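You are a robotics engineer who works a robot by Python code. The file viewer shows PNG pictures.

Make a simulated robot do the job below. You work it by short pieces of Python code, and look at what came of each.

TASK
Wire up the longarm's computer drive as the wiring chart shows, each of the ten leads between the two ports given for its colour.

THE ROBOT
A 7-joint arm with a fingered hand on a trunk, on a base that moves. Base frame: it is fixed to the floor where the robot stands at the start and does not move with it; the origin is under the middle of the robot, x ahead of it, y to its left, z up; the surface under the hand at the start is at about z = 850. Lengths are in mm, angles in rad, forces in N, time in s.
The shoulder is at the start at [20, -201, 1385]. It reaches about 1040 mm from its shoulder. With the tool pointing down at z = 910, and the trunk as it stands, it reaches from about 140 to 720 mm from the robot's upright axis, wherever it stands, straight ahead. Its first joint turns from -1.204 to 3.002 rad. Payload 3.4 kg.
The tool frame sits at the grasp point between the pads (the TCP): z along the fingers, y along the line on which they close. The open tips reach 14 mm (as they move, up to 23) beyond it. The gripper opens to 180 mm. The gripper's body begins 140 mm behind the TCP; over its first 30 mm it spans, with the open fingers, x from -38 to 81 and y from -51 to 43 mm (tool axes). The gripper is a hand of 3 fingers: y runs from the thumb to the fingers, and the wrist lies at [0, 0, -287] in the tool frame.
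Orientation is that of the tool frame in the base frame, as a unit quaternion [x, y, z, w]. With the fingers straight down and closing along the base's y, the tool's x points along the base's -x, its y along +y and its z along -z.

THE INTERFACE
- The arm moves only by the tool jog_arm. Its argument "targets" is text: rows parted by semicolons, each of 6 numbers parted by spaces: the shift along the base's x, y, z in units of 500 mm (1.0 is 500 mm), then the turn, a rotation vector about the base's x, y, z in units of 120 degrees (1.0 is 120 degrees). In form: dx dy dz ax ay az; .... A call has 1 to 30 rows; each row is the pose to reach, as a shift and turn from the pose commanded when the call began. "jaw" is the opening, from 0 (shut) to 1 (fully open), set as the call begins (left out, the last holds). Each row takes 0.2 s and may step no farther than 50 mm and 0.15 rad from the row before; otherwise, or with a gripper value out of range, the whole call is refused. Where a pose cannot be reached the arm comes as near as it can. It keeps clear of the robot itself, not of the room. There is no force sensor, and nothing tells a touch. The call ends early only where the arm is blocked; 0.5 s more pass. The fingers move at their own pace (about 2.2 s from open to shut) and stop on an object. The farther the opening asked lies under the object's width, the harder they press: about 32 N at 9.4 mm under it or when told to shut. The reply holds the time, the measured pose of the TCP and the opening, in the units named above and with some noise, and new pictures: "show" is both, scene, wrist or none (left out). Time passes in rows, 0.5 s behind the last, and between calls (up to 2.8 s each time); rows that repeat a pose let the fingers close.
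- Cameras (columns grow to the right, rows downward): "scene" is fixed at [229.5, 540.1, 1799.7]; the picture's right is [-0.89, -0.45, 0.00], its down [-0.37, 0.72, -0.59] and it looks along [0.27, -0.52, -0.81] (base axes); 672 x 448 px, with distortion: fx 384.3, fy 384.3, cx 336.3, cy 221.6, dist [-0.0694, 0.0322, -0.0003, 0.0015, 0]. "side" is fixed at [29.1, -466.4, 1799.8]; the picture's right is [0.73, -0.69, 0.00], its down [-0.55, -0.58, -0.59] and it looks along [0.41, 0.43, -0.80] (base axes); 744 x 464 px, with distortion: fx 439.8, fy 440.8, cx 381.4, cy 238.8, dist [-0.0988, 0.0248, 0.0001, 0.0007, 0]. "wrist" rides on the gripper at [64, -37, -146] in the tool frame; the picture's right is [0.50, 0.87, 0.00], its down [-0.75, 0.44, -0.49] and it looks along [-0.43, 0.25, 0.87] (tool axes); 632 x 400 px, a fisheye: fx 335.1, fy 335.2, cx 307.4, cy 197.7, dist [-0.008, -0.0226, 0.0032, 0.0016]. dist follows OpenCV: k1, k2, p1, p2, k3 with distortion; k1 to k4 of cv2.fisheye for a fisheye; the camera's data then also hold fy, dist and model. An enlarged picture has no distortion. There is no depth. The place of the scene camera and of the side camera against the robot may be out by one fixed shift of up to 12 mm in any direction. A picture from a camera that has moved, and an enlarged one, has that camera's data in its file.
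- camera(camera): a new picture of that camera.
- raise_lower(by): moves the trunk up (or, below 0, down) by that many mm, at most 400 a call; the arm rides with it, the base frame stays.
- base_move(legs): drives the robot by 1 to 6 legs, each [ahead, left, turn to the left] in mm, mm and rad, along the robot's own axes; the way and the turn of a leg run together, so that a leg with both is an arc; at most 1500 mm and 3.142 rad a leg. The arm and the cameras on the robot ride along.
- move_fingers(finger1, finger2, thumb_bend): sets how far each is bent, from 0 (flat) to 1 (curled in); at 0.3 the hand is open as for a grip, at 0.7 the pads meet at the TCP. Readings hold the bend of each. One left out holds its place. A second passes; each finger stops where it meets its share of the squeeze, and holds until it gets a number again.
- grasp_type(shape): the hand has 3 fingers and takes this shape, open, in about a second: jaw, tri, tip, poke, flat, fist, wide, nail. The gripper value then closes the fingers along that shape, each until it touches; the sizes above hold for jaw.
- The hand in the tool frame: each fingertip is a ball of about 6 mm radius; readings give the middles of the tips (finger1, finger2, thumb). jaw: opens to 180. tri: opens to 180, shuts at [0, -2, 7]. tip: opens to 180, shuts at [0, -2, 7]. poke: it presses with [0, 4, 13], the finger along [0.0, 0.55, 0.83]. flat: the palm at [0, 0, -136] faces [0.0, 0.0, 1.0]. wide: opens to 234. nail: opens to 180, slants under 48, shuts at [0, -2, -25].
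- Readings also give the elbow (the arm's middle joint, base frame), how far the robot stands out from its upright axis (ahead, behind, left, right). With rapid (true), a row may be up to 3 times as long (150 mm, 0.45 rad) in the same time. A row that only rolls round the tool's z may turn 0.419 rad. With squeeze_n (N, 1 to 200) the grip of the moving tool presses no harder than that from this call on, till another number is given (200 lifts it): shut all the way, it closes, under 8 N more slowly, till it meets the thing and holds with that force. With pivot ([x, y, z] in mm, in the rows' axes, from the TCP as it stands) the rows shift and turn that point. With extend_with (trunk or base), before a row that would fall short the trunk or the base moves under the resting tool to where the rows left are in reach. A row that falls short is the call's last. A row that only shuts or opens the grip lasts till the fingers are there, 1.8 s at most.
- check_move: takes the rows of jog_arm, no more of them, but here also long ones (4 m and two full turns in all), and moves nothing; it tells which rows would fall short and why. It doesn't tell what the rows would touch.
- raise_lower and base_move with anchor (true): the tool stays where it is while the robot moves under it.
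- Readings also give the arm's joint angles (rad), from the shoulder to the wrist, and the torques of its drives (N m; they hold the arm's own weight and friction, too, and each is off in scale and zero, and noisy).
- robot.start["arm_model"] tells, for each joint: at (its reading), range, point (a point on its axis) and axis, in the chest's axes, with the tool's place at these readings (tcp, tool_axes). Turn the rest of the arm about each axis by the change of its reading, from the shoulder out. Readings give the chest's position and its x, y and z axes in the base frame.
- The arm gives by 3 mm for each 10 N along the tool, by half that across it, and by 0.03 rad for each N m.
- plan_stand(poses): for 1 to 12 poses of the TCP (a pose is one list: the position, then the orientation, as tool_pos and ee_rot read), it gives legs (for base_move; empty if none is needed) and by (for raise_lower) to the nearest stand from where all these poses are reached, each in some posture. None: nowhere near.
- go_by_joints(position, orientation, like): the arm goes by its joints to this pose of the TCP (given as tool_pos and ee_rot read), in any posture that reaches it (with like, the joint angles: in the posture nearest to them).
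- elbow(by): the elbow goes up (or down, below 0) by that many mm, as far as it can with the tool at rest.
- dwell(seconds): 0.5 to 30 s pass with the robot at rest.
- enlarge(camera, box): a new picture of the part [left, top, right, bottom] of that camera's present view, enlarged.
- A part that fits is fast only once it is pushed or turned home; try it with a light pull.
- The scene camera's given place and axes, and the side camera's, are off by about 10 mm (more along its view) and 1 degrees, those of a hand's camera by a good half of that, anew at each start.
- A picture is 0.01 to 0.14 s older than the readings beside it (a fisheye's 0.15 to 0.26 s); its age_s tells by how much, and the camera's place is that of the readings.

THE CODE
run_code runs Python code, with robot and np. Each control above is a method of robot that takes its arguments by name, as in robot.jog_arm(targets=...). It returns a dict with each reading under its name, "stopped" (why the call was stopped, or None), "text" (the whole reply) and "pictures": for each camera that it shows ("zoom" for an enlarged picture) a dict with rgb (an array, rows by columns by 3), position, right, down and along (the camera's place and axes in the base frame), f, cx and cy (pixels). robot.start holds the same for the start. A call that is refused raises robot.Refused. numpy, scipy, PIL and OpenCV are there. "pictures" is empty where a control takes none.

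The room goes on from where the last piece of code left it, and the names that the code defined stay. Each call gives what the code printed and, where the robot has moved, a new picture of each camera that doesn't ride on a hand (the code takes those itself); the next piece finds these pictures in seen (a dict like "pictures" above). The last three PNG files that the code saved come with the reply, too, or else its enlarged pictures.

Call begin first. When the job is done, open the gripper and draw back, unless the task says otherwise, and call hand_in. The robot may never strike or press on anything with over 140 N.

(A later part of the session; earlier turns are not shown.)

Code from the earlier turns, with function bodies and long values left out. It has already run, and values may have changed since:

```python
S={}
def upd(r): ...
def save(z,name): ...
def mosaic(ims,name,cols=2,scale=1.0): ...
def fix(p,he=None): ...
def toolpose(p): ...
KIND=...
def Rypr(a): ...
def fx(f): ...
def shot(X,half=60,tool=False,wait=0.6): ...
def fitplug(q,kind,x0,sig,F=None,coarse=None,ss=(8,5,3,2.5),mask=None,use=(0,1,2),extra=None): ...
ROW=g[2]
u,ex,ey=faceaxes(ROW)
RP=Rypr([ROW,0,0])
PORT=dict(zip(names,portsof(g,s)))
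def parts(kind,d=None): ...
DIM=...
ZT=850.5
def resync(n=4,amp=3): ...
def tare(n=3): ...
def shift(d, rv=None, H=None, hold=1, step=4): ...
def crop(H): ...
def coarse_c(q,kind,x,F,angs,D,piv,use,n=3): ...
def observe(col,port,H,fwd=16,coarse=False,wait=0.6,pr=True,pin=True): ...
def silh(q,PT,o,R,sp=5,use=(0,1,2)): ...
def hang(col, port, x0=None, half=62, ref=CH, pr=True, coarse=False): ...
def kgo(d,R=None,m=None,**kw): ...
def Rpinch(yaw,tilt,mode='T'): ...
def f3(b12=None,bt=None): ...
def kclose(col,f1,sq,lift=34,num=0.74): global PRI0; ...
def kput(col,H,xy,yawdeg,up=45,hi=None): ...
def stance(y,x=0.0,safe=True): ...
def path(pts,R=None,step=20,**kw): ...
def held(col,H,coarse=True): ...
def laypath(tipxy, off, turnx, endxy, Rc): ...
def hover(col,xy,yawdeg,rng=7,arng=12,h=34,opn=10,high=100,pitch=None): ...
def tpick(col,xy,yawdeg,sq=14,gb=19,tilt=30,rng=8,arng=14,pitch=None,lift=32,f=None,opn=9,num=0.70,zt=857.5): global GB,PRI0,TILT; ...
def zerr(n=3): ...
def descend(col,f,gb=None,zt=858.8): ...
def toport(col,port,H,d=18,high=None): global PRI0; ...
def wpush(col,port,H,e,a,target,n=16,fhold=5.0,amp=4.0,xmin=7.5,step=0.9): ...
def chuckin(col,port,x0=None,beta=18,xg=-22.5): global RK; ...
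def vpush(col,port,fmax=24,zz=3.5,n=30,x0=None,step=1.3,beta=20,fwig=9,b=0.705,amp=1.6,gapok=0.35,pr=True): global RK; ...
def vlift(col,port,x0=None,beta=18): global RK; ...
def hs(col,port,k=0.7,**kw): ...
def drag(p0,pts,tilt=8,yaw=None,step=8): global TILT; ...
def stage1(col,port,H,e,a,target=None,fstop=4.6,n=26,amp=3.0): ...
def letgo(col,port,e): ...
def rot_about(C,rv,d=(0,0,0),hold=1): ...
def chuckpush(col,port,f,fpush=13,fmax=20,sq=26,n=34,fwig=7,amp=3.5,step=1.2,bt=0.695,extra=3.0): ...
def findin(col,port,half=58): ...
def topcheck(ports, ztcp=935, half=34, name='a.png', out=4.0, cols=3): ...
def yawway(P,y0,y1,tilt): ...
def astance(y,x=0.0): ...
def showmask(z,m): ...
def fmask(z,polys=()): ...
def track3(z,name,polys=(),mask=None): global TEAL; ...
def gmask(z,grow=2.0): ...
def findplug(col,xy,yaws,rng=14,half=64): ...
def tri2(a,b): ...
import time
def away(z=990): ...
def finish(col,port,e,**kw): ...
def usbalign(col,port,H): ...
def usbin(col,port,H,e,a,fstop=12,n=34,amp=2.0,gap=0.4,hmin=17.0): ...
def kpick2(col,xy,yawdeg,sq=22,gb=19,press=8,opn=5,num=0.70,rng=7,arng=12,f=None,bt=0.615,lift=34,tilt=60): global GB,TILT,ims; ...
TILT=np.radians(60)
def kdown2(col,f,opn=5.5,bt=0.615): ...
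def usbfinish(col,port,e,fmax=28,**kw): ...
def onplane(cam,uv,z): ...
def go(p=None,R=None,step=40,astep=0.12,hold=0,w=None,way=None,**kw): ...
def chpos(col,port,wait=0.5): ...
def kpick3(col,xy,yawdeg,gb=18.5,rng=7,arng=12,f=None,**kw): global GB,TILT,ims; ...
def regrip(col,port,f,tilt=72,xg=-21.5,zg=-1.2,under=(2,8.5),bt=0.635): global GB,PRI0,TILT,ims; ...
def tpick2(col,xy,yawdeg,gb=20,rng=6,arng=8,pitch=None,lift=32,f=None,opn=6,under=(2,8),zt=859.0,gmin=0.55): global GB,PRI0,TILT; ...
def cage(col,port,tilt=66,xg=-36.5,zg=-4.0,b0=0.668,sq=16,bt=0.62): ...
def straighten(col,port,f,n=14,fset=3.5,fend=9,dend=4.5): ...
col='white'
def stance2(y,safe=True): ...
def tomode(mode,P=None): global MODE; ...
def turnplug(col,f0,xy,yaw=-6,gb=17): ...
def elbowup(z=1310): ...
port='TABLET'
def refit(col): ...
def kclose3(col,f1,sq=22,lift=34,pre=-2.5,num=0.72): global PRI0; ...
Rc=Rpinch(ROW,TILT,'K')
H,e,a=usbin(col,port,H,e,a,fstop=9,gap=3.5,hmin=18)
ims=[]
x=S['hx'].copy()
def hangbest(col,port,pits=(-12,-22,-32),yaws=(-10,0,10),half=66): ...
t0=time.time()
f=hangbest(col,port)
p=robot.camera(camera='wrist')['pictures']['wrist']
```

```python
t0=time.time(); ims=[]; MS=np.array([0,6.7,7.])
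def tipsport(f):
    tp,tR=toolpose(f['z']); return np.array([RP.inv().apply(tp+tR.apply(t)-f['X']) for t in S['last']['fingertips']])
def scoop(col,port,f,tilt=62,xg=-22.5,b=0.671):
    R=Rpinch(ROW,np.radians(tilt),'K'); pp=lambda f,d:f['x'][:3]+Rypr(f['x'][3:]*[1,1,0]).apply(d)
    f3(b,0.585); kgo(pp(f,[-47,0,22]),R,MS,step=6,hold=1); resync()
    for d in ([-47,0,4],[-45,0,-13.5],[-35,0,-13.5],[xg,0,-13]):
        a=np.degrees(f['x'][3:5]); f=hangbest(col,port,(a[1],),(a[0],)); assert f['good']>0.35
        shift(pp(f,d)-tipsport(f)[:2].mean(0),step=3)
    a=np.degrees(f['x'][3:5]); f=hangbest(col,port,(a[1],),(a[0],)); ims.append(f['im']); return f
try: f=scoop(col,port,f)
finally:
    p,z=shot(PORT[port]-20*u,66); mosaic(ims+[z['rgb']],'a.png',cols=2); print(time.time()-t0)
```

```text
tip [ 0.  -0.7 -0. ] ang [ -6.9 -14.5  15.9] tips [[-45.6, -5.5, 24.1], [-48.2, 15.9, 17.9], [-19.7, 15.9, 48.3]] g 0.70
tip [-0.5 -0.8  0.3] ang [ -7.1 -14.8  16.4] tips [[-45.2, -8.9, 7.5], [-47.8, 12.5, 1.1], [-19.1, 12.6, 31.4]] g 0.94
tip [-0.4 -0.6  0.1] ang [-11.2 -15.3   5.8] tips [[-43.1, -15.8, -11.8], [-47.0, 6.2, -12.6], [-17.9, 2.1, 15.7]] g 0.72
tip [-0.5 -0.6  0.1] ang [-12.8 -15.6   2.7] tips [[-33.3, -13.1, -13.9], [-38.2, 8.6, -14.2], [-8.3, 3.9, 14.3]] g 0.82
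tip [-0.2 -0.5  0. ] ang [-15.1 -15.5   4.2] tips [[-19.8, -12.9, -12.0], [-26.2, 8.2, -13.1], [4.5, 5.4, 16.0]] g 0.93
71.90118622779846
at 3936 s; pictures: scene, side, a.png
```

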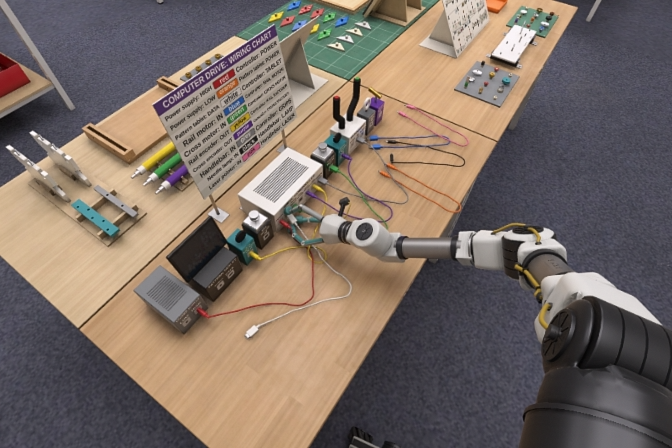

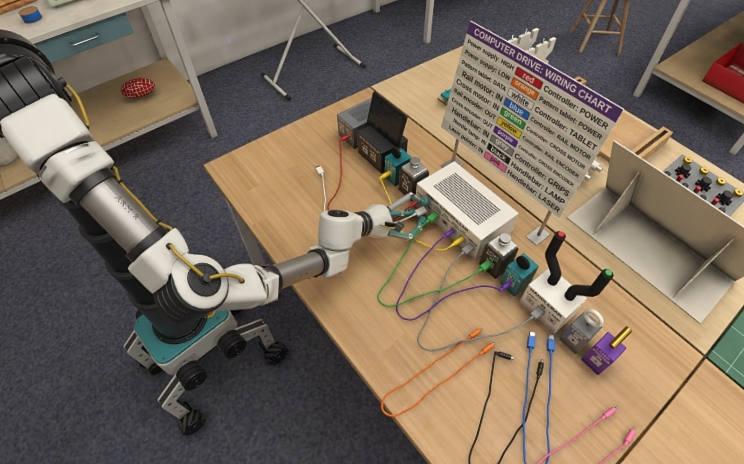

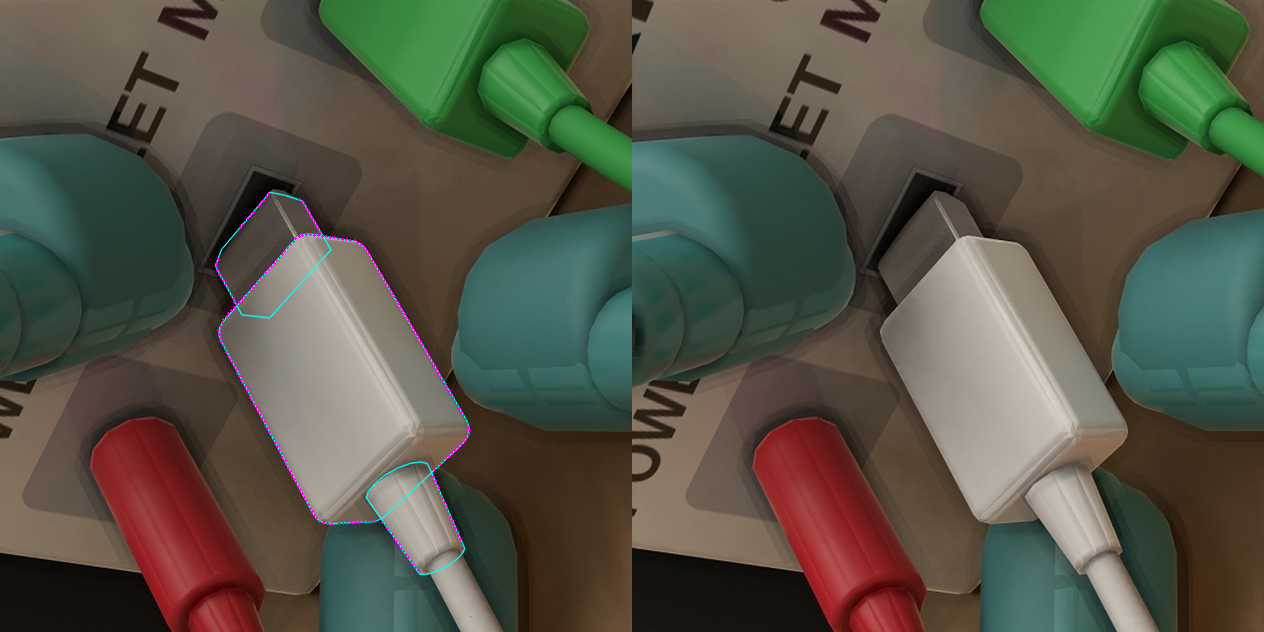

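```python
t0=time.time(); ims=[]
def relook(col,port,f,dp=0,dy=0):
    a=np.degrees(f['x'][3:5]); return hangbest(col,port,(a[1]+dp,),(a[0]+dy,))
def handto(f,tgt,yaw,tilt):
    d=tgt-tipsport(f)[:2].mean(0); R=Rpinch(ROW+np.radians(yaw),np.radians(tilt),'K'); go(S['p']+S['R'].apply(MS)+RP.apply(d)-R.apply(MS),R,step=1.5,astep=0.03,hold=1)
f3(0.667)
for pit,tilt,yw in ((-15.5,64,-4),(-10,68,-7),(-5,72,-8),(0,75,-8)):
    y=np.degrees(f['x'][3]); tgt=f['tip']*[1,0.5,0]+Rypr(np.radians([y,pit,0])).apply([-9-22.5,0.7,-9.6 if pit>-15 else -11])
    handto(f,tgt,yw,tilt); f=relook(col,port,f,dp=(pit-np.degrees(f['x'][4]))*0.8); ims.append(f['im'][80:600,80:600])
    if f['good']<0.35: break
mosaic(ims,'a.png',cols=4,scale=0.75); print(S['last']['fingertips'],time.time()-t0)
```

```text
tip [-0.6 -0.7  0.2] ang [-16.2 -14.7   5.5] tips [[-19.2, -13.6, -10.9], [-25.8, 12.1, -12.9], [4.6, 6.9, 19.1]] g 0.91
tip [-1.  -0.5 -0.1] ang [-19.1  -7.4   1.3] tips [[-17.9, -13.5, -10.4], [-24.7, 12.6, -11.0], [-0.8, 4.4, 25.2]] g 0.91
tip [-2.8  0.4  3.3] ang [-20.5  -8.9   3.3] tips [[-17.6, -13.8, -10.0], [-24.0, 11.5, -11.2], [-2.2, 5.0, 26.0]] g 0.93
tip [7.4 0.4 0.4] ang [-29.8 -11.8   2.9] tips [[-27.6, -21.5, -1.1], [-37.6, 2.5, 0.0], [-14.8, -2.6, 35.8]] g 0.24
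[[14.2, 7.8, 6.9], [-11.9, 7.8, 6.3], [0.1, -33.3, 7.4]] 49.65738129615784
at 3945 s; pictures: scene, side, a.png
```

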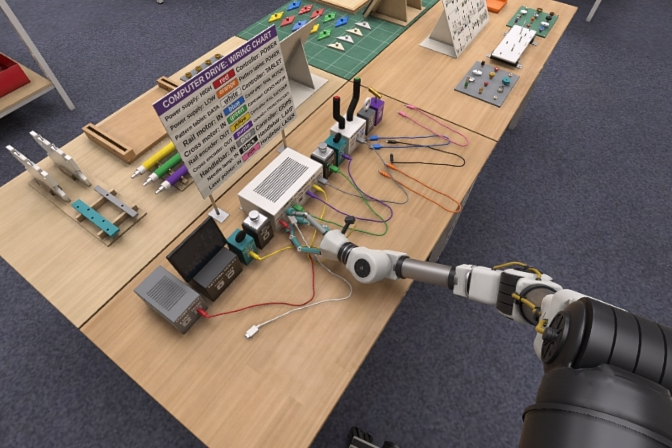

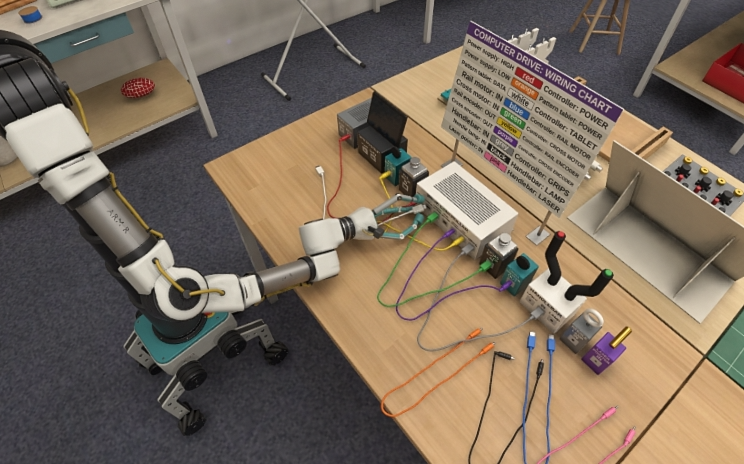

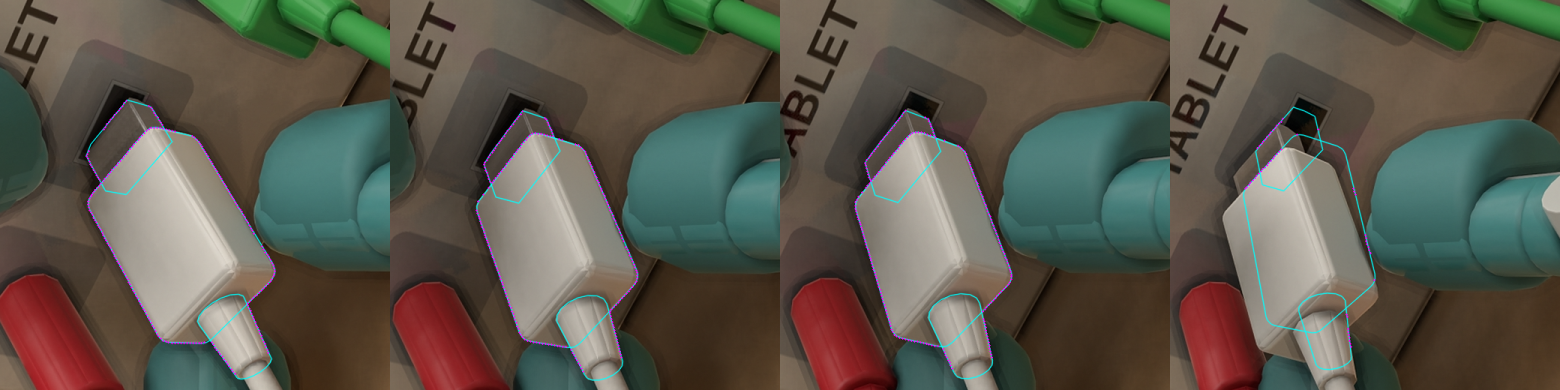

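```python
def freefit(col,x0=None,ys=(-25,-15),ps=(-12,0),half=66):
    k=KIND[col]; T=np.array(S['last']['fingertips']); c=T[:2].mean(0); p,z=shot(c+[0,-12,8],half,True); q=fix(z); tp,tR=toolpose(z); cw=tp+tR.apply(c); F=(cw,RP); st=[]
    D=np.array([[a,b,c_] for a in np.arange(-6,6.1,1.5) for b in np.arange(-5,5.1,1.25) for c_ in (-2,0,2)])
    for yw in ys:
        for pit in ps:
            R=Rypr(np.radians([yw,pit,0])); st+=coarse_c(q,k,np.r_[R.apply([20,0,10]),np.radians([yw,pit,0])],F,[np.radians([a,b,0]) for a in (-3,0,3) for b in (-4,0,4)],D,20,(0,1,2),n=1)
    f=max([fitplug(q,k,x,[10,10,4,.3,.3,.15],F=F,ss=(8,5,2.5)) for x in st],key=lambda f:f['good']); f['z']=z
    f['tips']=np.array([f['R'].inv().apply(tp+tR.apply(t)-f['o']) for t in T]); f['ang']=np.degrees(f['x'][3:]); f['tip']=RP.inv().apply(f['o']+f['R'].apply([DIM[k]['l'],0,0])-PORT[port])
    print('tip',np.round(f['tip'],1),'ang',np.round(f['ang'],1),'tips',np.round(f['tips'],1).tolist(),'g %.2f'%f['good']); return f
t0=time.time(); f=freefit(col); p=robot.camera(camera='wrist')['pictures']['wrist']; mosaic([f['im'],p['rgb']],'a.png'); print(time.time()-t0)
```

```text
tip [-6.8  1.8  6.4] ang [-21.8 -11.2   7.1] tips [[-17.3, -13.9, -9.8], [-23.9, 11.3, -11.4], [-2.5, 6.8, 25.4]] g 0.96
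11.634569883346558
at 3946 s; pictures: scene, side, a.png
```

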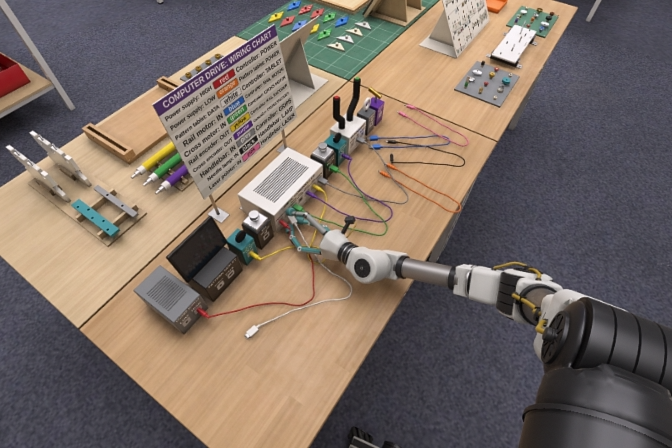

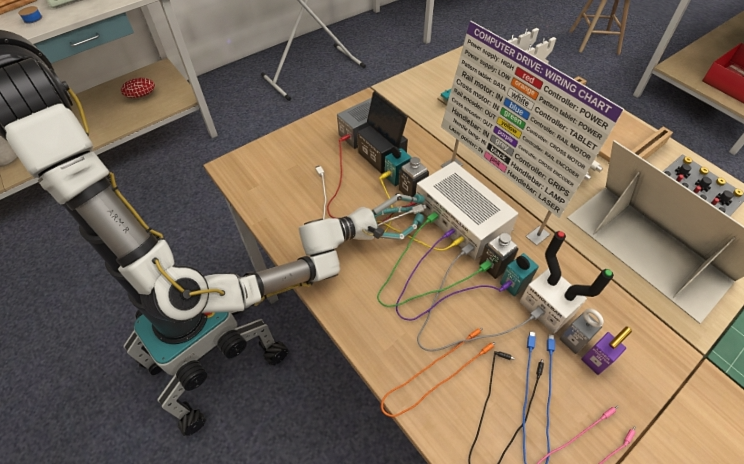

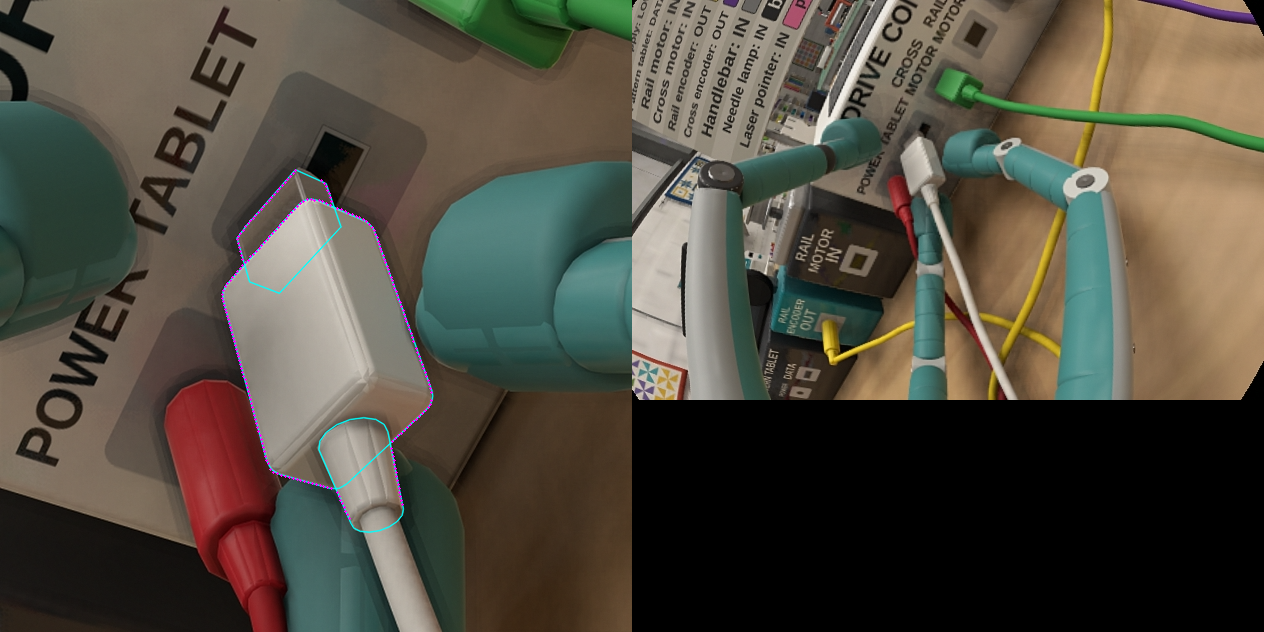

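```python
t0=time.time(); ims=[]
def handrel(d,yaw,tilt,step=1.5):
    R=Rpinch(ROW+np.radians(yaw),np.radians(tilt),'K'); go(S['p']+S['R'].apply(MS)+RP.apply(d)-R.apply(MS),R,step=step,astep=0.03,hold=1)
handrel([-10,-1,8],-17,77); f=freefit(col,ys=(-22,),ps=(-12,-4)); ims.append(f['im']); assert f['good']>0.5
f3(0.68); f=freefit(col,ys=(f['ang'][0],),ps=(f['ang'][1],)); ims.append(f['im']); mosaic(ims,'a.png',cols=3,scale=0.8)
if f['good']>0.5 and abs(f['tips'][:2,1].mean())<2.5:
    go(hold=1,squeeze_n=20); f3(None,0.645); f=freefit(col,ys=(f['ang'][0],),ps=(f['ang'][1],)); ims.append(f['im'])
mosaic(ims,'a.png',cols=3,scale=0.8); print(S['last']['fingertips'],time.time()-t0)
```

```text
tip [-22.3  -1.1  12.2] ang [-28.  -12.1  23.5] tips [[-17.1, -15.2, -2.7], [-22.4, 8.5, -13.3], [-2.0, 14.3, 25.4]] g 0.88
tip [-23.5   2.7  16.4] ang [-24.3 -11.7  -0.4] tips [[-15.0, -9.8, -12.0], [-18.8, 9.8, -12.1], [-0.3, 1.2, 24.0]] g 0.42
[[10.2, 5.8, 7.7], [-9.7, 7.0, 6.8], [0.1, -33.3, 7.4]] 24.13588833808899
at 3951 s; pictures: scene, side, a.png
```

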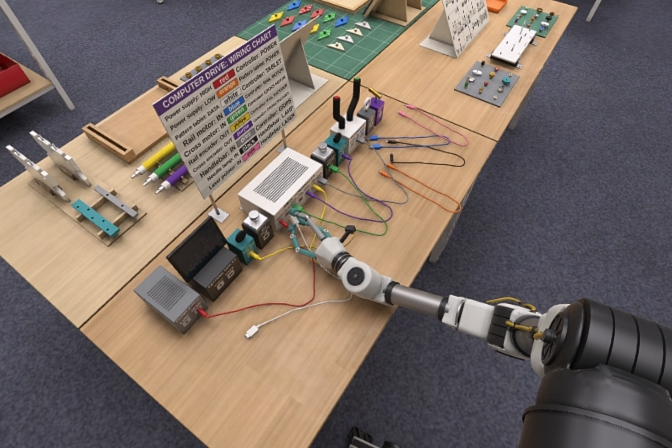

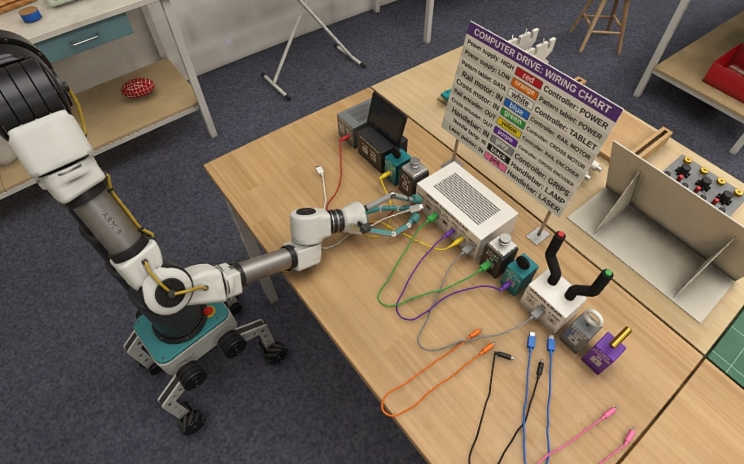

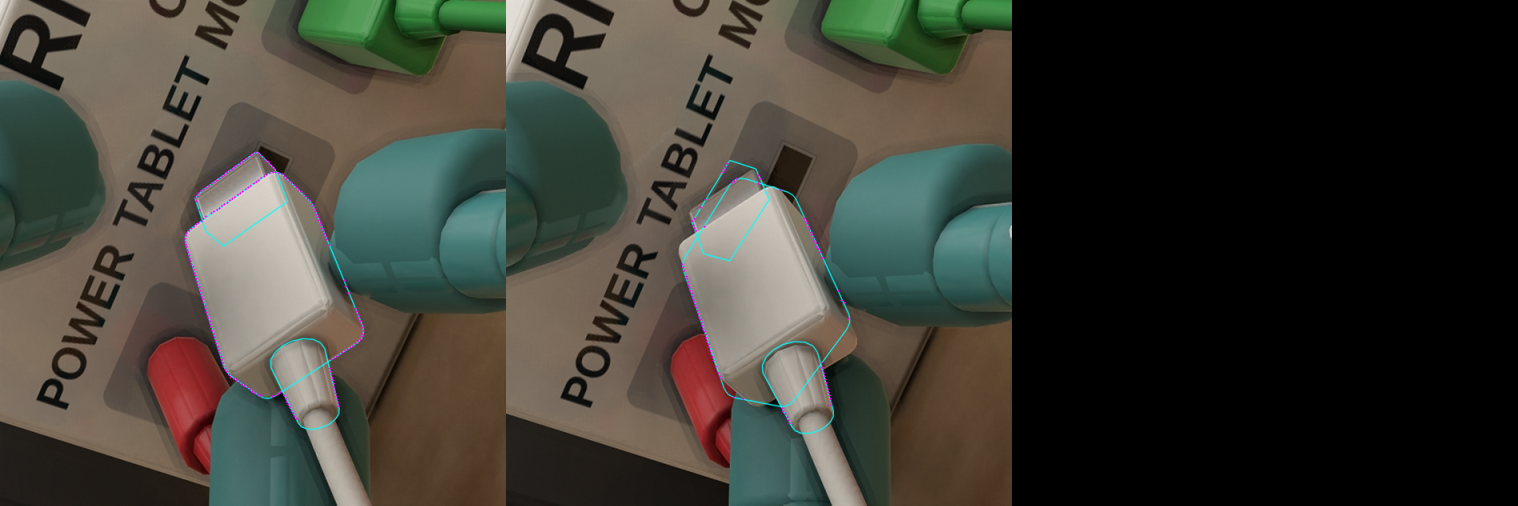

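```python
t0=time.time(); ims=[]
go(hold=1,squeeze_n=20); f3(None,0.64); p,z=shot(np.array([0,-4,15.]),66,True); ims.append(z['rgb']); f3(None,0.69); upd(robot.dwell(seconds=0.6)); print(S['last']['fingertips'])
f=freefit(col,ys=(-24,-16),ps=(-8,2,12)); ims.append(f['im']); mosaic(ims,'a.png'); print(time.time()-t0)
```

```text
[[10.1, 6.6, 7.7], [-12.8, 6.0, 8.2], [-0.5, -7.3, 6.8]]
tip [-13.   11.1   4.4] ang [-13.6   3.8  -2.1] tips [[-18.6, -15.7, -7.6], [-16.7, 7.1, -6.2], [-16.7, -5.8, 6.7]] g 0.26
25.10157060623169
at 3955 s; pictures: scene, side, a.png
```

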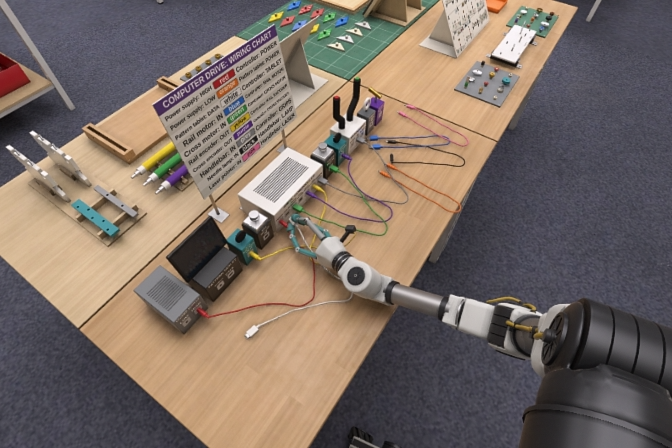

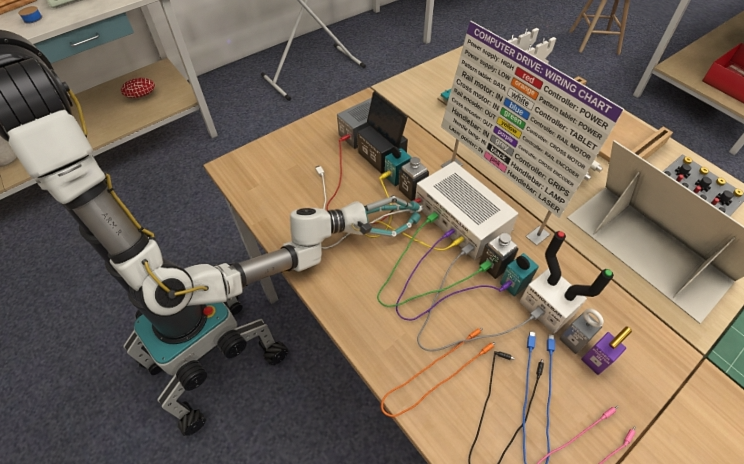

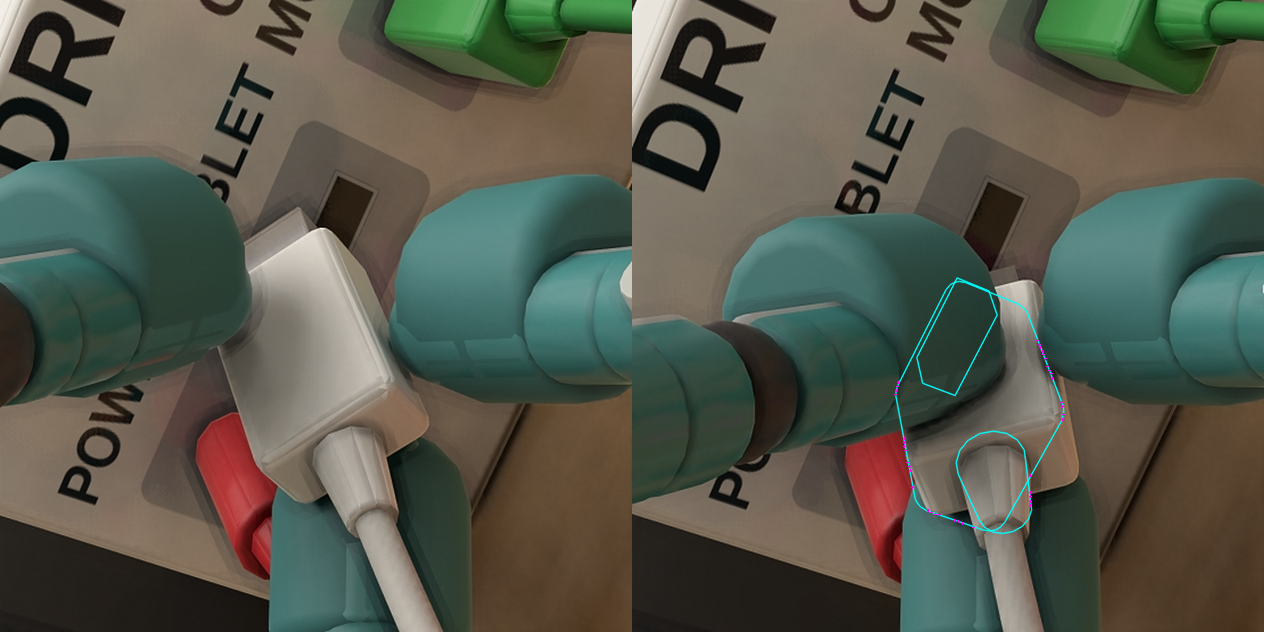

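```python
t0=time.time(); shift([-20,0,30],step=6); Rc=Rpinch(ROW,np.radians(50),'K')
path([(575,70,950),(590,170,930)],Rc,step=12); T=np.array(S['last']['fingertips']); zl=(S['p']+S['R'].apply(T))[:,2].min(); go(S['p']+[5,5,ZT+17-zl],step=8,hold=1)
upd(robot.move_fingers(finger1=0.61,thumb_bend=0.60)); f3(0.61); go(S['p']+[-6,10,0],step=4,hold=1); p1=robot.camera(camera='wrist')['pictures']['wrist']
go(S['p']+[-6,0,22],step=6,hold=1); f3(0.56,0.56); p2=robot.camera(camera='wrist')['pictures']['wrist']; mosaic([p1['rgb'],p2['rgb']],'a.png')
f=findplug(col,(610,172),(-25,0,20),rng=16); print(fx(f)); save(f['im'],'b.png'); print(time.time()-t0)
```

```text
[609.64 163.3  856.02] ypr [-21.81   0.15  -0.  ] good 0.71 rms 0.39
51.418299436569214
at 3970 s; pictures: scene, side, a.png, b.png
```

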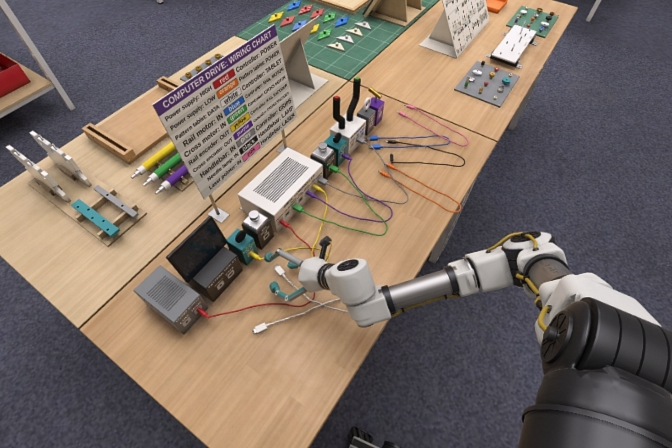

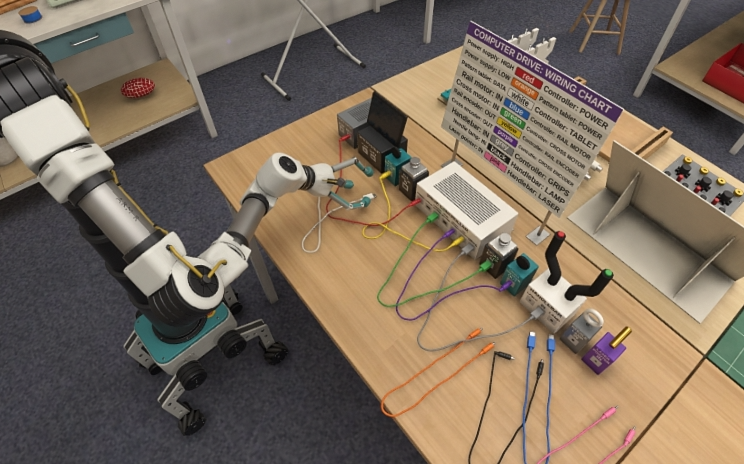

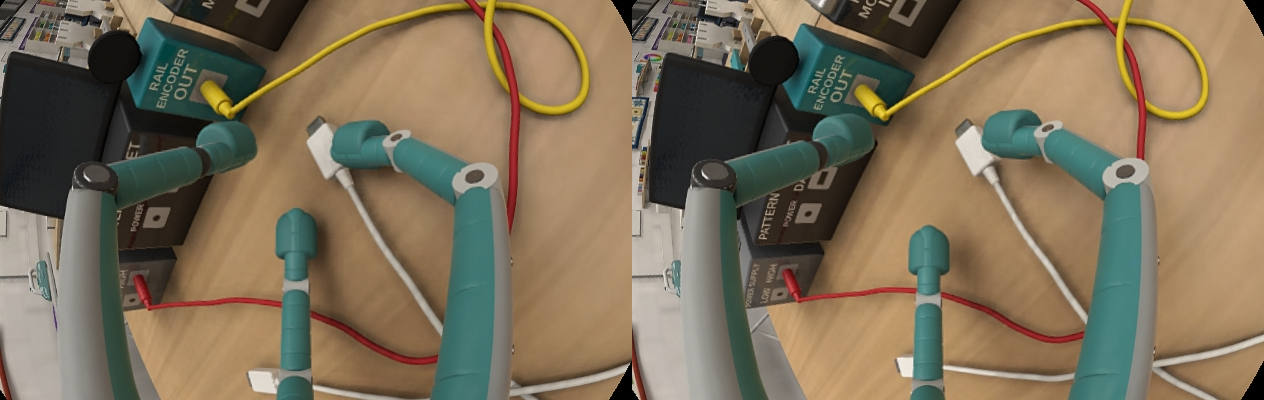

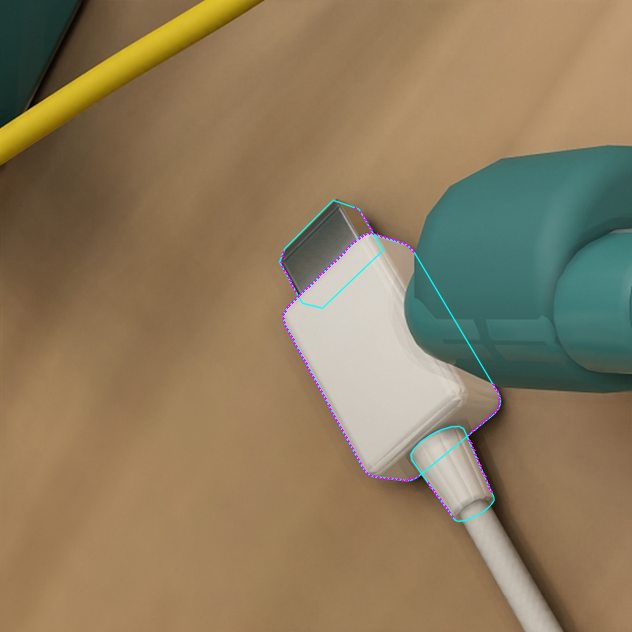

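```python
t0=time.time(); f0=f; go(S['p']+[0,0,30]); elbowup()
H=kpick3(col,f0['o'][:2],np.degrees(f0['x'][3]),gb=19.5,sq=27,num=0.74); print(time.time()-t0)
```

```text
hover [610.45 162.62 856.02] ypr [-21.91   0.18  -0.  ] good 0.93 rms 0.41 sync [-0.63 -0.16  0.64] elbow [190.3, 15.9, 1245.6]
down [610.08 164.5  856.01] ypr [-21.73   0.35  -0.05] good 0.81 rms 0.39 [[-20.0, -18.6, 1.1], [-20.3, 20.3, 1.0]]  -0.1 -3.3
[[18.1, 9.5, 6.4], [-16.6, 9.7, 6.0]] [-0.3 -0.1  0.2] -0.3 -0.2 1.1 -0.5 -2.2 tips [[-24.8, -17.8, 0.4], [-19.1, 17.2, 0.7]] g 0.64 [-0.4 -1.1 -4.2]
[[16.0, 5.2, 5.9], [-11.0, 5.1, 5.9]] [ 0.6 -0.3 -0.2]
[[16.3, 3.6, 5.0], [-11.0, 5.1, 5.9]]
held [22.48 -0.75  3.42] ypr [ 5.86 -1.99 -3.01] good 0.71 rms 0.40 tips in plug [[-23.1, -13.4, 2.0], [-20.3, 13.8, 1.6]] [[16.3, 3.6, 5.0], [-11.0, 5.1, 5.9]]
118.78806567192078
at 4004 s; pictures: scene, side, a.png
```

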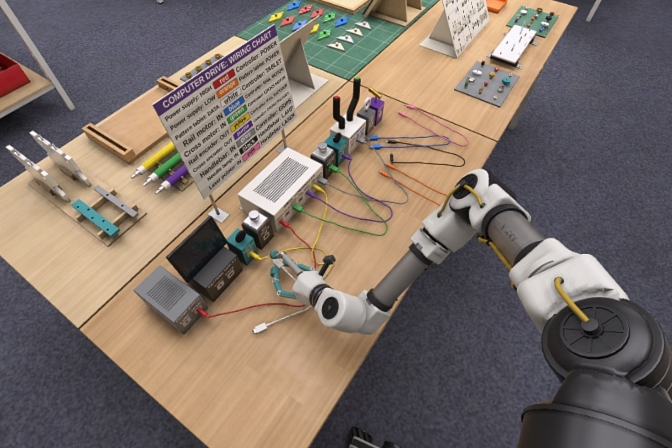

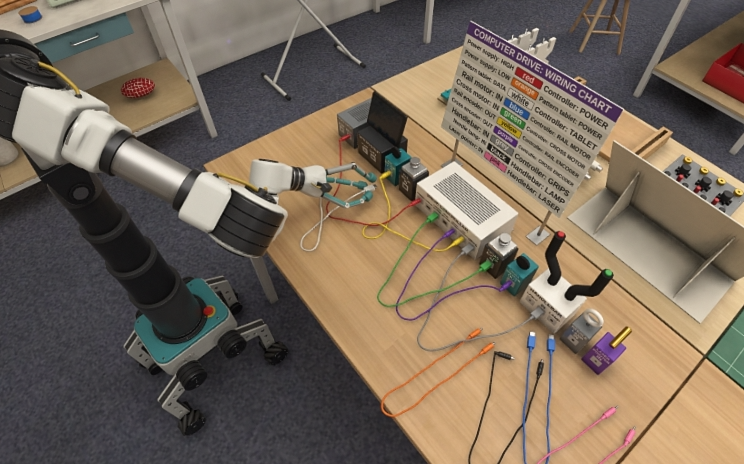

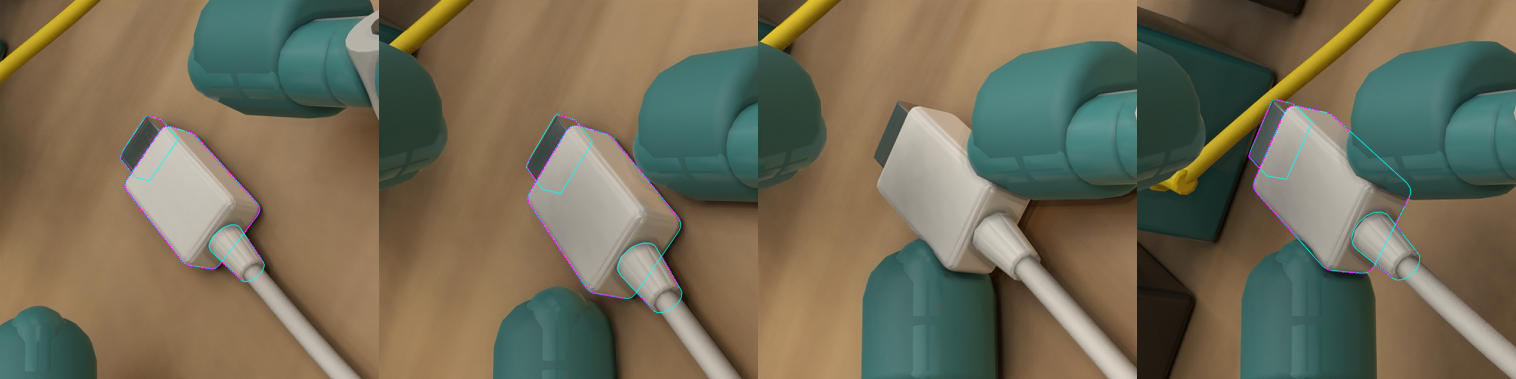

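```python
def usbin(col,port,H,e,a,fstop=5.5,n=34,amp=4.0,gap=3.5,hslip=4.5,fwig=2.8,fmax=15):
    l=DIM[KIND[col]]['l']; ims=[]; s_=''; k=0; hi=0; emax=-9; H['pri']=(H['at'][0],H['at'][1],0.5,0.7); h0=H['x'][0]; lim=fstop; yw=0.0
    for i in range(n):
        free=e[0]<-0.4 and H['F'][0]<3; L=H['x'][0]+l; F=H['F'][0]
        if free: d=[0.9,-0.6*e[1],-0.6*e[2]]
        elif e[0]<0.5 and F<fwig+1: d=[0.9,-0.4*e[1],-0.4*e[2]]
        else:
            on=F>fwig or k>0; w=amp*(1 if k%2==0 else -1)*on; k+=on; da=np.radians([(w-yw)-0.4*(a[0]-yw),np.clip(0.6*(-0.5-a[1]),-2,2)]); yw=w
            d=[float(np.clip((lim-F)*0.45,0.0,1.1)),-da[0]*L,da[1]*L]; H['x'][3:5]+=0.75*da
        shift(d); H,e,a=observe(col,port,H,pin=e[0]<-1.5,coarse=False,pr=False); ims.append(crop(H)); F=H['F'][0]
        s_+=' [%.1f %.1f %.1f a%.0f,%.0f,%.0f h%.0f F%.1f]'%(*e,*a,H['x'][0],F)
        if e[0]>emax+0.35 or e[0]<0.5: hi=0; emax=max(emax,e[0])
        else: hi+=1
        if hi>=3: lim+=1.5; hi=0
        if e[0]>l-gap or lim>fmax or F>fmax+3 or H['x'][0]<h0-hslip-0.15*F or H['good']<0.28 or abs(a[0])>11 or abs(a[1])>8: break
        if e[0]<0.3 and F>7: print('MISSED'); break
    if abs(a[0])>1.5 and H['good']>0.28: da=np.radians(-a[0]); shift([0,-da*(H['x'][0]+l),0]); H['x'][3]+=0.8*da; H,e,a=observe(col,port,H,pin=False)
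    print(s_,S['last']['fingertips'],'g %.2f ncc %.2f'%(H['good'],H['ncc'])); mosaic([ims[0],ims[len(ims)//2],ims[-1]],'a.png',cols=3,scale=0.85); return H,e,a
t0=time.time(); Rc=Rpinch(ROW,TILT,'K'); path([(565,165,925),(570,40,930)],Rc,step=12); H=held(col,H); assert H['good']>0.4
H,e,a=usbalign(col,port,H); print(S['last']['fingertips']); assert H['good']>0.4 and np.hypot(e[1],e[2])<1.3 and np.abs(a).max()<2
shift([0.5,-0.5*e[1],-0.5*e[2]]); tare(2); H,e,a=observe(col,port,H)
H,e,a=usbin(col,port,H,e,a); print(time.time()-t0)
```

```text
held [22.36 -1.21  4.24] ypr [ 4.83 -3.7  -3.39] good 0.73 rms 0.39 [[16.3, 3.6, 5.0], [-11.0, 5.1, 5.9]]
e [-17.02   1.73  -0.14] ang [-0.6 -0.2 -3.6] hand 22.8 [-2.8  2.2] [ 4.5 -4. ] g 0.71 ncc 0.91 F [-0.9  0.2  0.6]
e [-9.61 -0.19 -0.65] ang [-0.3  0.1 -3.4] hand 22.6 [-2.9  2.4] [ 4.6 -3.7] g 0.78 ncc 0.88 F [-0.5  0.   0.5]
e [-4.53  0.16 -0.31] ang [-0.4  0.1 -3.4] hand 22.6 [-2.9  2.4] [ 4.6 -3.7] g 0.78 ncc 0.89 F [-0.4 -0.   0.4]
e [-3.57  0.09  0.63] ang [-0.4  0.1 -3.5] hand 22.6 [-2.9  2.4] [ 4.6 -3.7] g 0.79 ncc 0.91 F [-0.4  0.1  0.4]
e [-2.11 -0.32  0.16] ang [0.3 0.1 0.1] hand 22.6 [-2.9  2.4] [ 4.5 -3.7] g 0.78 ncc 0.82 F [ 0.7 -0.3 -0.5]
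[[16.3, 3.6, 5.0], [-11.0, 5.1, 5.9], [0.2, -27.0, 5.9]]
e [-1.8  -0.27 -0.41] ang [ 0.2 -0.3 -0. ] hand 22.7 [-2.9  2.4] [ 4.6 -4.1] g 0.78 ncc 0.82 F [ 0.9 -0.2 -0.7]
 [-1.8 -1.0 0.9 a0,0,0 h22 F0.4] [-0.9 -0.4 -0.0 a0,0,0 h22 F0.2] [-0.3 0.0 0.3 a-0,-2,-0 h22 F0.7] [0.2 0.0 0.3 a0,-1,-0 h22 F1.3] [0.4 0.1 0.3 a-0,-1,-0 h22 F3.3] [1.0 0.1 0.3 a1,-1,-1 h22 F4.2] [1.3 0.1 0.4 a4,-0,-2 h21 F2.9] [1.6 0.2 0.2 a-1,-2,-2 h21 F5.2] [1.4 0.0 0.5 a1,-1,-3 h21 F2.5] [1.7 0.1 0.3 a-1,-1,-3 h20 F6.3] [1.6 0.0 0.5 a3,-1,-4 h20 F6.1] [2.0 0.1 0.3 a-1,-1,-4 h20 F6.6] [1.8 0.1 0.4 a2,0,-4 h20 F4.0] [2.0 0.1 0.4 a-1,-0,-3 h20 F5.4] [1.7 0.0 0.6 a1,-1,-3 h20 F5.7] [2.0 0.1 0.4 a0,-1,-3 h19 F8.6] [2.0 0.1 0.4 a2,-1,-3 h19 F6.5] [2.3 0.2 0.2 a1,-1,-3 h19 F7.8] [2.1 0.1 0.3 a1,-1,-3 h19 F8.4] [2.4 0.2 0.2 a-0,0,-3 h19 F11.2] [2.5 0.2 0.2 a0,0,-3 h19 F9.6] [2.4 0.1 0.3 a-0,0,-3 h19 F12.1] [2.4 0.2 0.3 a-0,-0,-3 h19 F11.0] [2.2 0.1 0.4 a-0,-0,-3 h19 F13.1] [2.2 0.1 0.4 a-0,-0,-3 h19 F11.0] [2.4 0.2 0.3 a-0,-0,-3 h19 F12.0] [2.3 0.1 0.3 a-0,-0,-3 h19 F11.9] [2.3 0.1 0.3 a-0,-0,-3 h19 F12.6] [2.4 0.2 0.3 a0,-0,-2 h19 F13.0] [2.4 0.2 0.3 a-0,-0,-2 h19 F12.0] [2.3 0.2 0.4 a0,-0,-2 h19 F13.3] [2.3 0.2 0.3 a-0,-0,-2 h19 F13.0] [1.6 0.2 0.3 a-1,0,-3 h17 F13.5] [[14.6, 4.2, 5.3], [-8.6, 6.7, 4.3], [0.1, -24.4, 7.1]] g 0.69 ncc 0.93
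586.0685391426086
at 4062 s; pictures: scene, side, c.png, a.png
```

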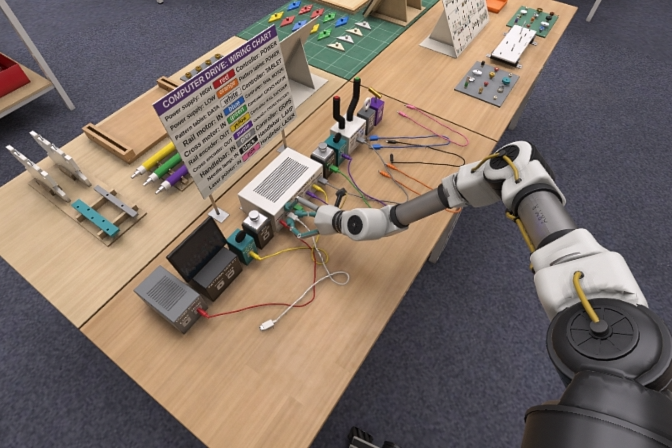

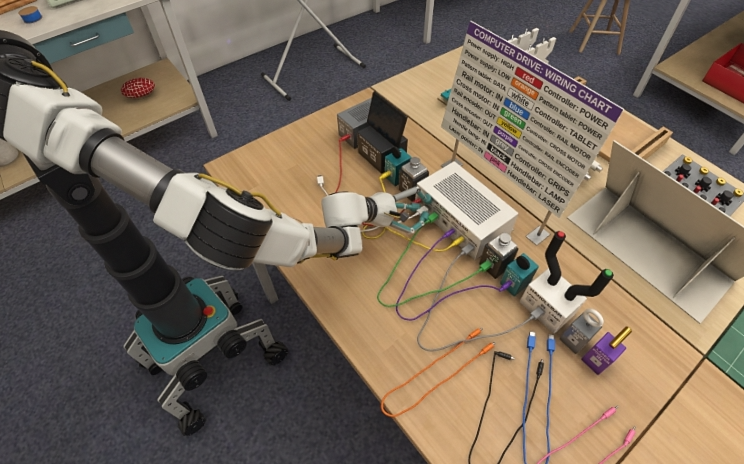

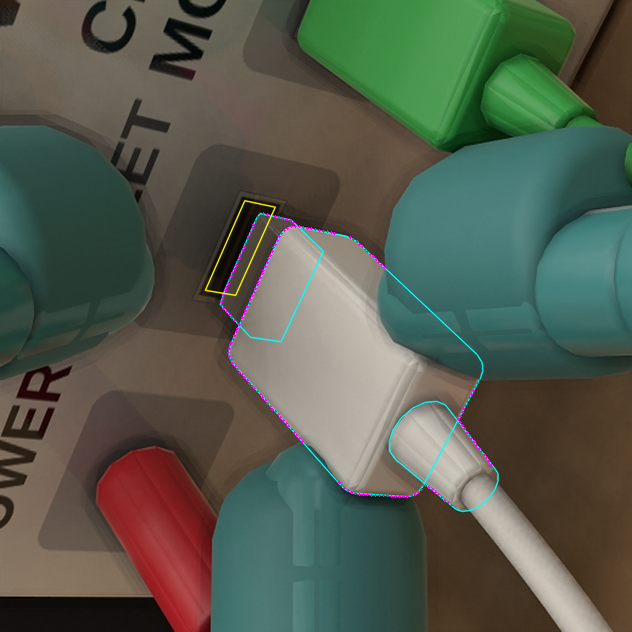

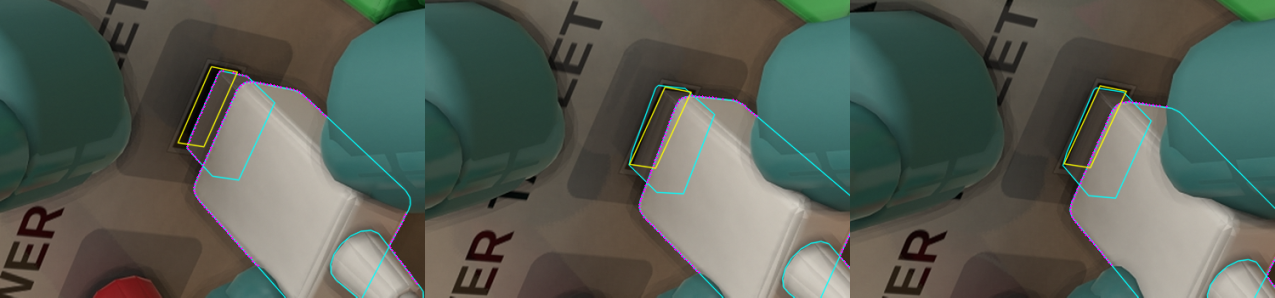

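```python
import inspect
H,e,a=observe(col,port,H,pin=False)
save(H['im'],'a.png')
r=robot.camera(camera='wrist'); from PIL import Image
Image.fromarray(r['pictures']['wrist']['rgb']).save('b.png')
print(S['last']['fingertips'], S['last']['text'][:1500])
```

```text
e [1.59 0.16 0.29] ang [-1.   0.4 -2.5] hand 16.6 [-3.2  2.4] [ 2.9 -3.2] g 0.68 ncc 0.93 F [15.2 -0.6 -4.8]
[[14.6, 4.2, 5.3], [-8.6, 6.7, 4.3], [0.1, -24.4, 7.1]] time: 4062.9
tool_pos: [644.9, 13.5, 899.3]
ee_rot: [-0.556, 0.684, -0.346, 0.321]
width: 16.1
shape: fingers
bend: [0.67, 0.68, 0.62]
fingertips: [[14.6, 4.2, 5.3], [-8.6, 6.7, 4.3], [0.1, -24.4, 7.1]]
joint angles: [0.887, 1.199, -1.772, 1.367, -0.728, -0.407, -0.632]
joint torques: [18.12, 13.53, 11.11, -2.08, 0.74, -1.45, 0.07]
elbow: [154.0, -20.0, 1298.7]
trunk travel left (down, up): [-517.0, 25.0]
robot x, y, heading: [-2.6, 528.6, 0.008]
stands out: [670.0, 273.0, 268.0, 628.0]
chest position: [1.6, 517.6, 1411.1]
chest axes: [[1.0, 0.0073, -0.0004], [-0.0073, 1.0, 0.0052], [0.0004, -0.0052, 1.0]]
at 4063 s; pictures: scene, side, a.png, b.png
```

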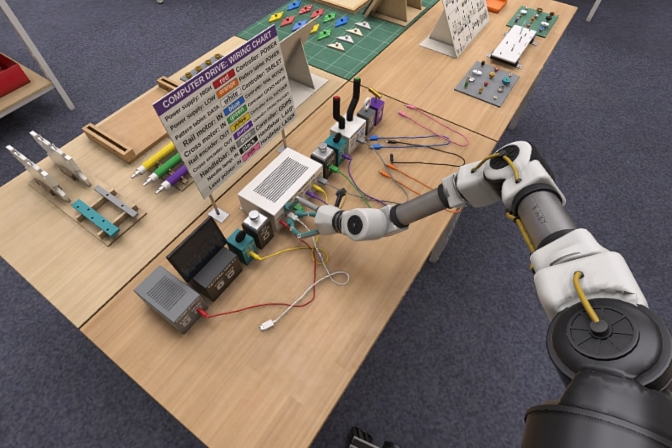

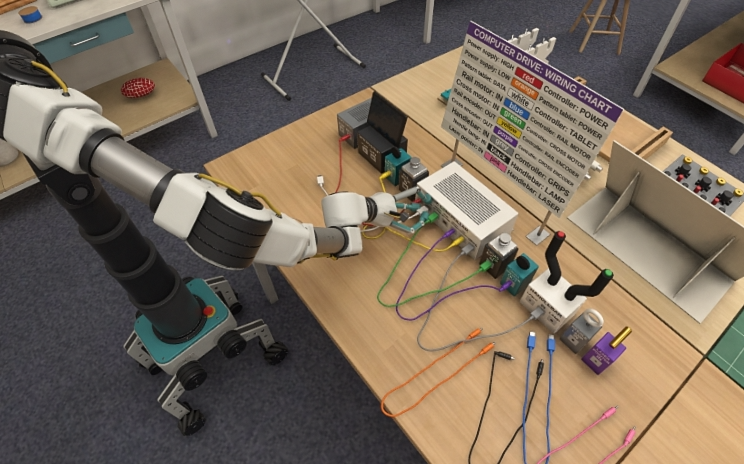

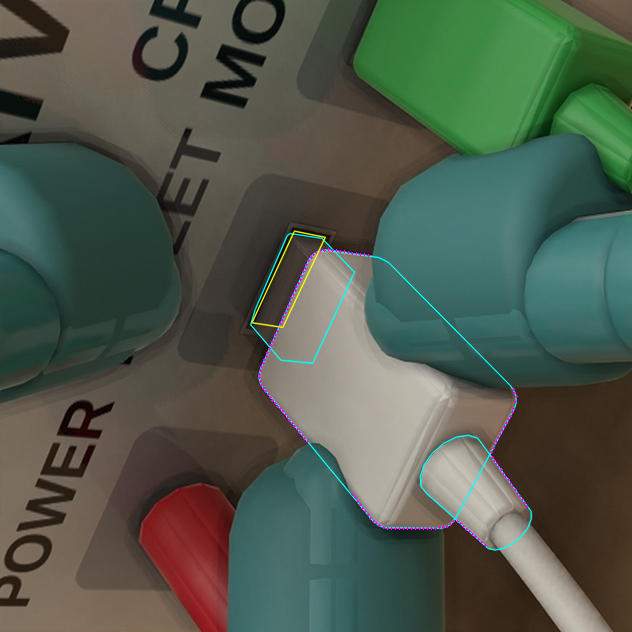

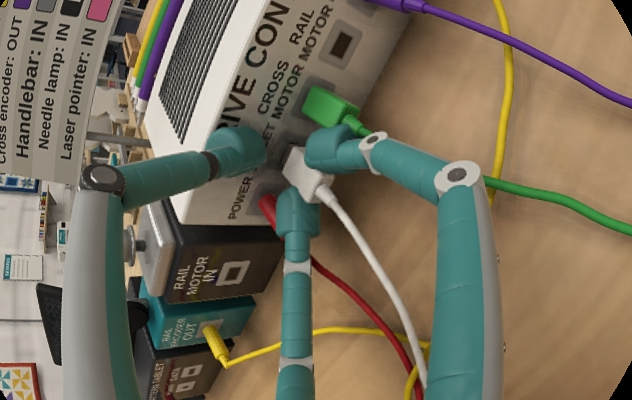

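```python
ims=[]
f3(None,0.645); H,e,a=observe(col,port,H,pin=False); print(S['last']['fingertips']); ims.append(crop(H))
f3(None,0.662); H,e,a=observe(col,port,H,pin=False); print(S['last']['fingertips']); ims.append(crop(H))
save(H['im'],'a.png')
```

```text
e [-0.51 -0.03  0.29] ang [ 0.2 -5.7 -1.5] hand 13.5 [-3.2  2.4] [ 4.8 -9.6] g 0.67 ncc 0.86 F [8.5 0.2 1.2]
[[14.6, 3.5, 4.3], [-8.6, 6.5, 4.9], [-0.1, -20.9, 6.9]]
e [ 1.22 -0.48  0.35] ang [ 0.3 -3.5 -1.3] hand 12.0 [-3.4  1.7] [ 4.9 -7.4] g 0.67 ncc 0.93 F [ 5.3 -0.4 -1.5]
[[15.1, 4.8, 4.3], [-8.8, 7.0, 4.7], [0.1, -14.3, 7.7]]
at 4066 s; pictures: scene, side, a.png
```

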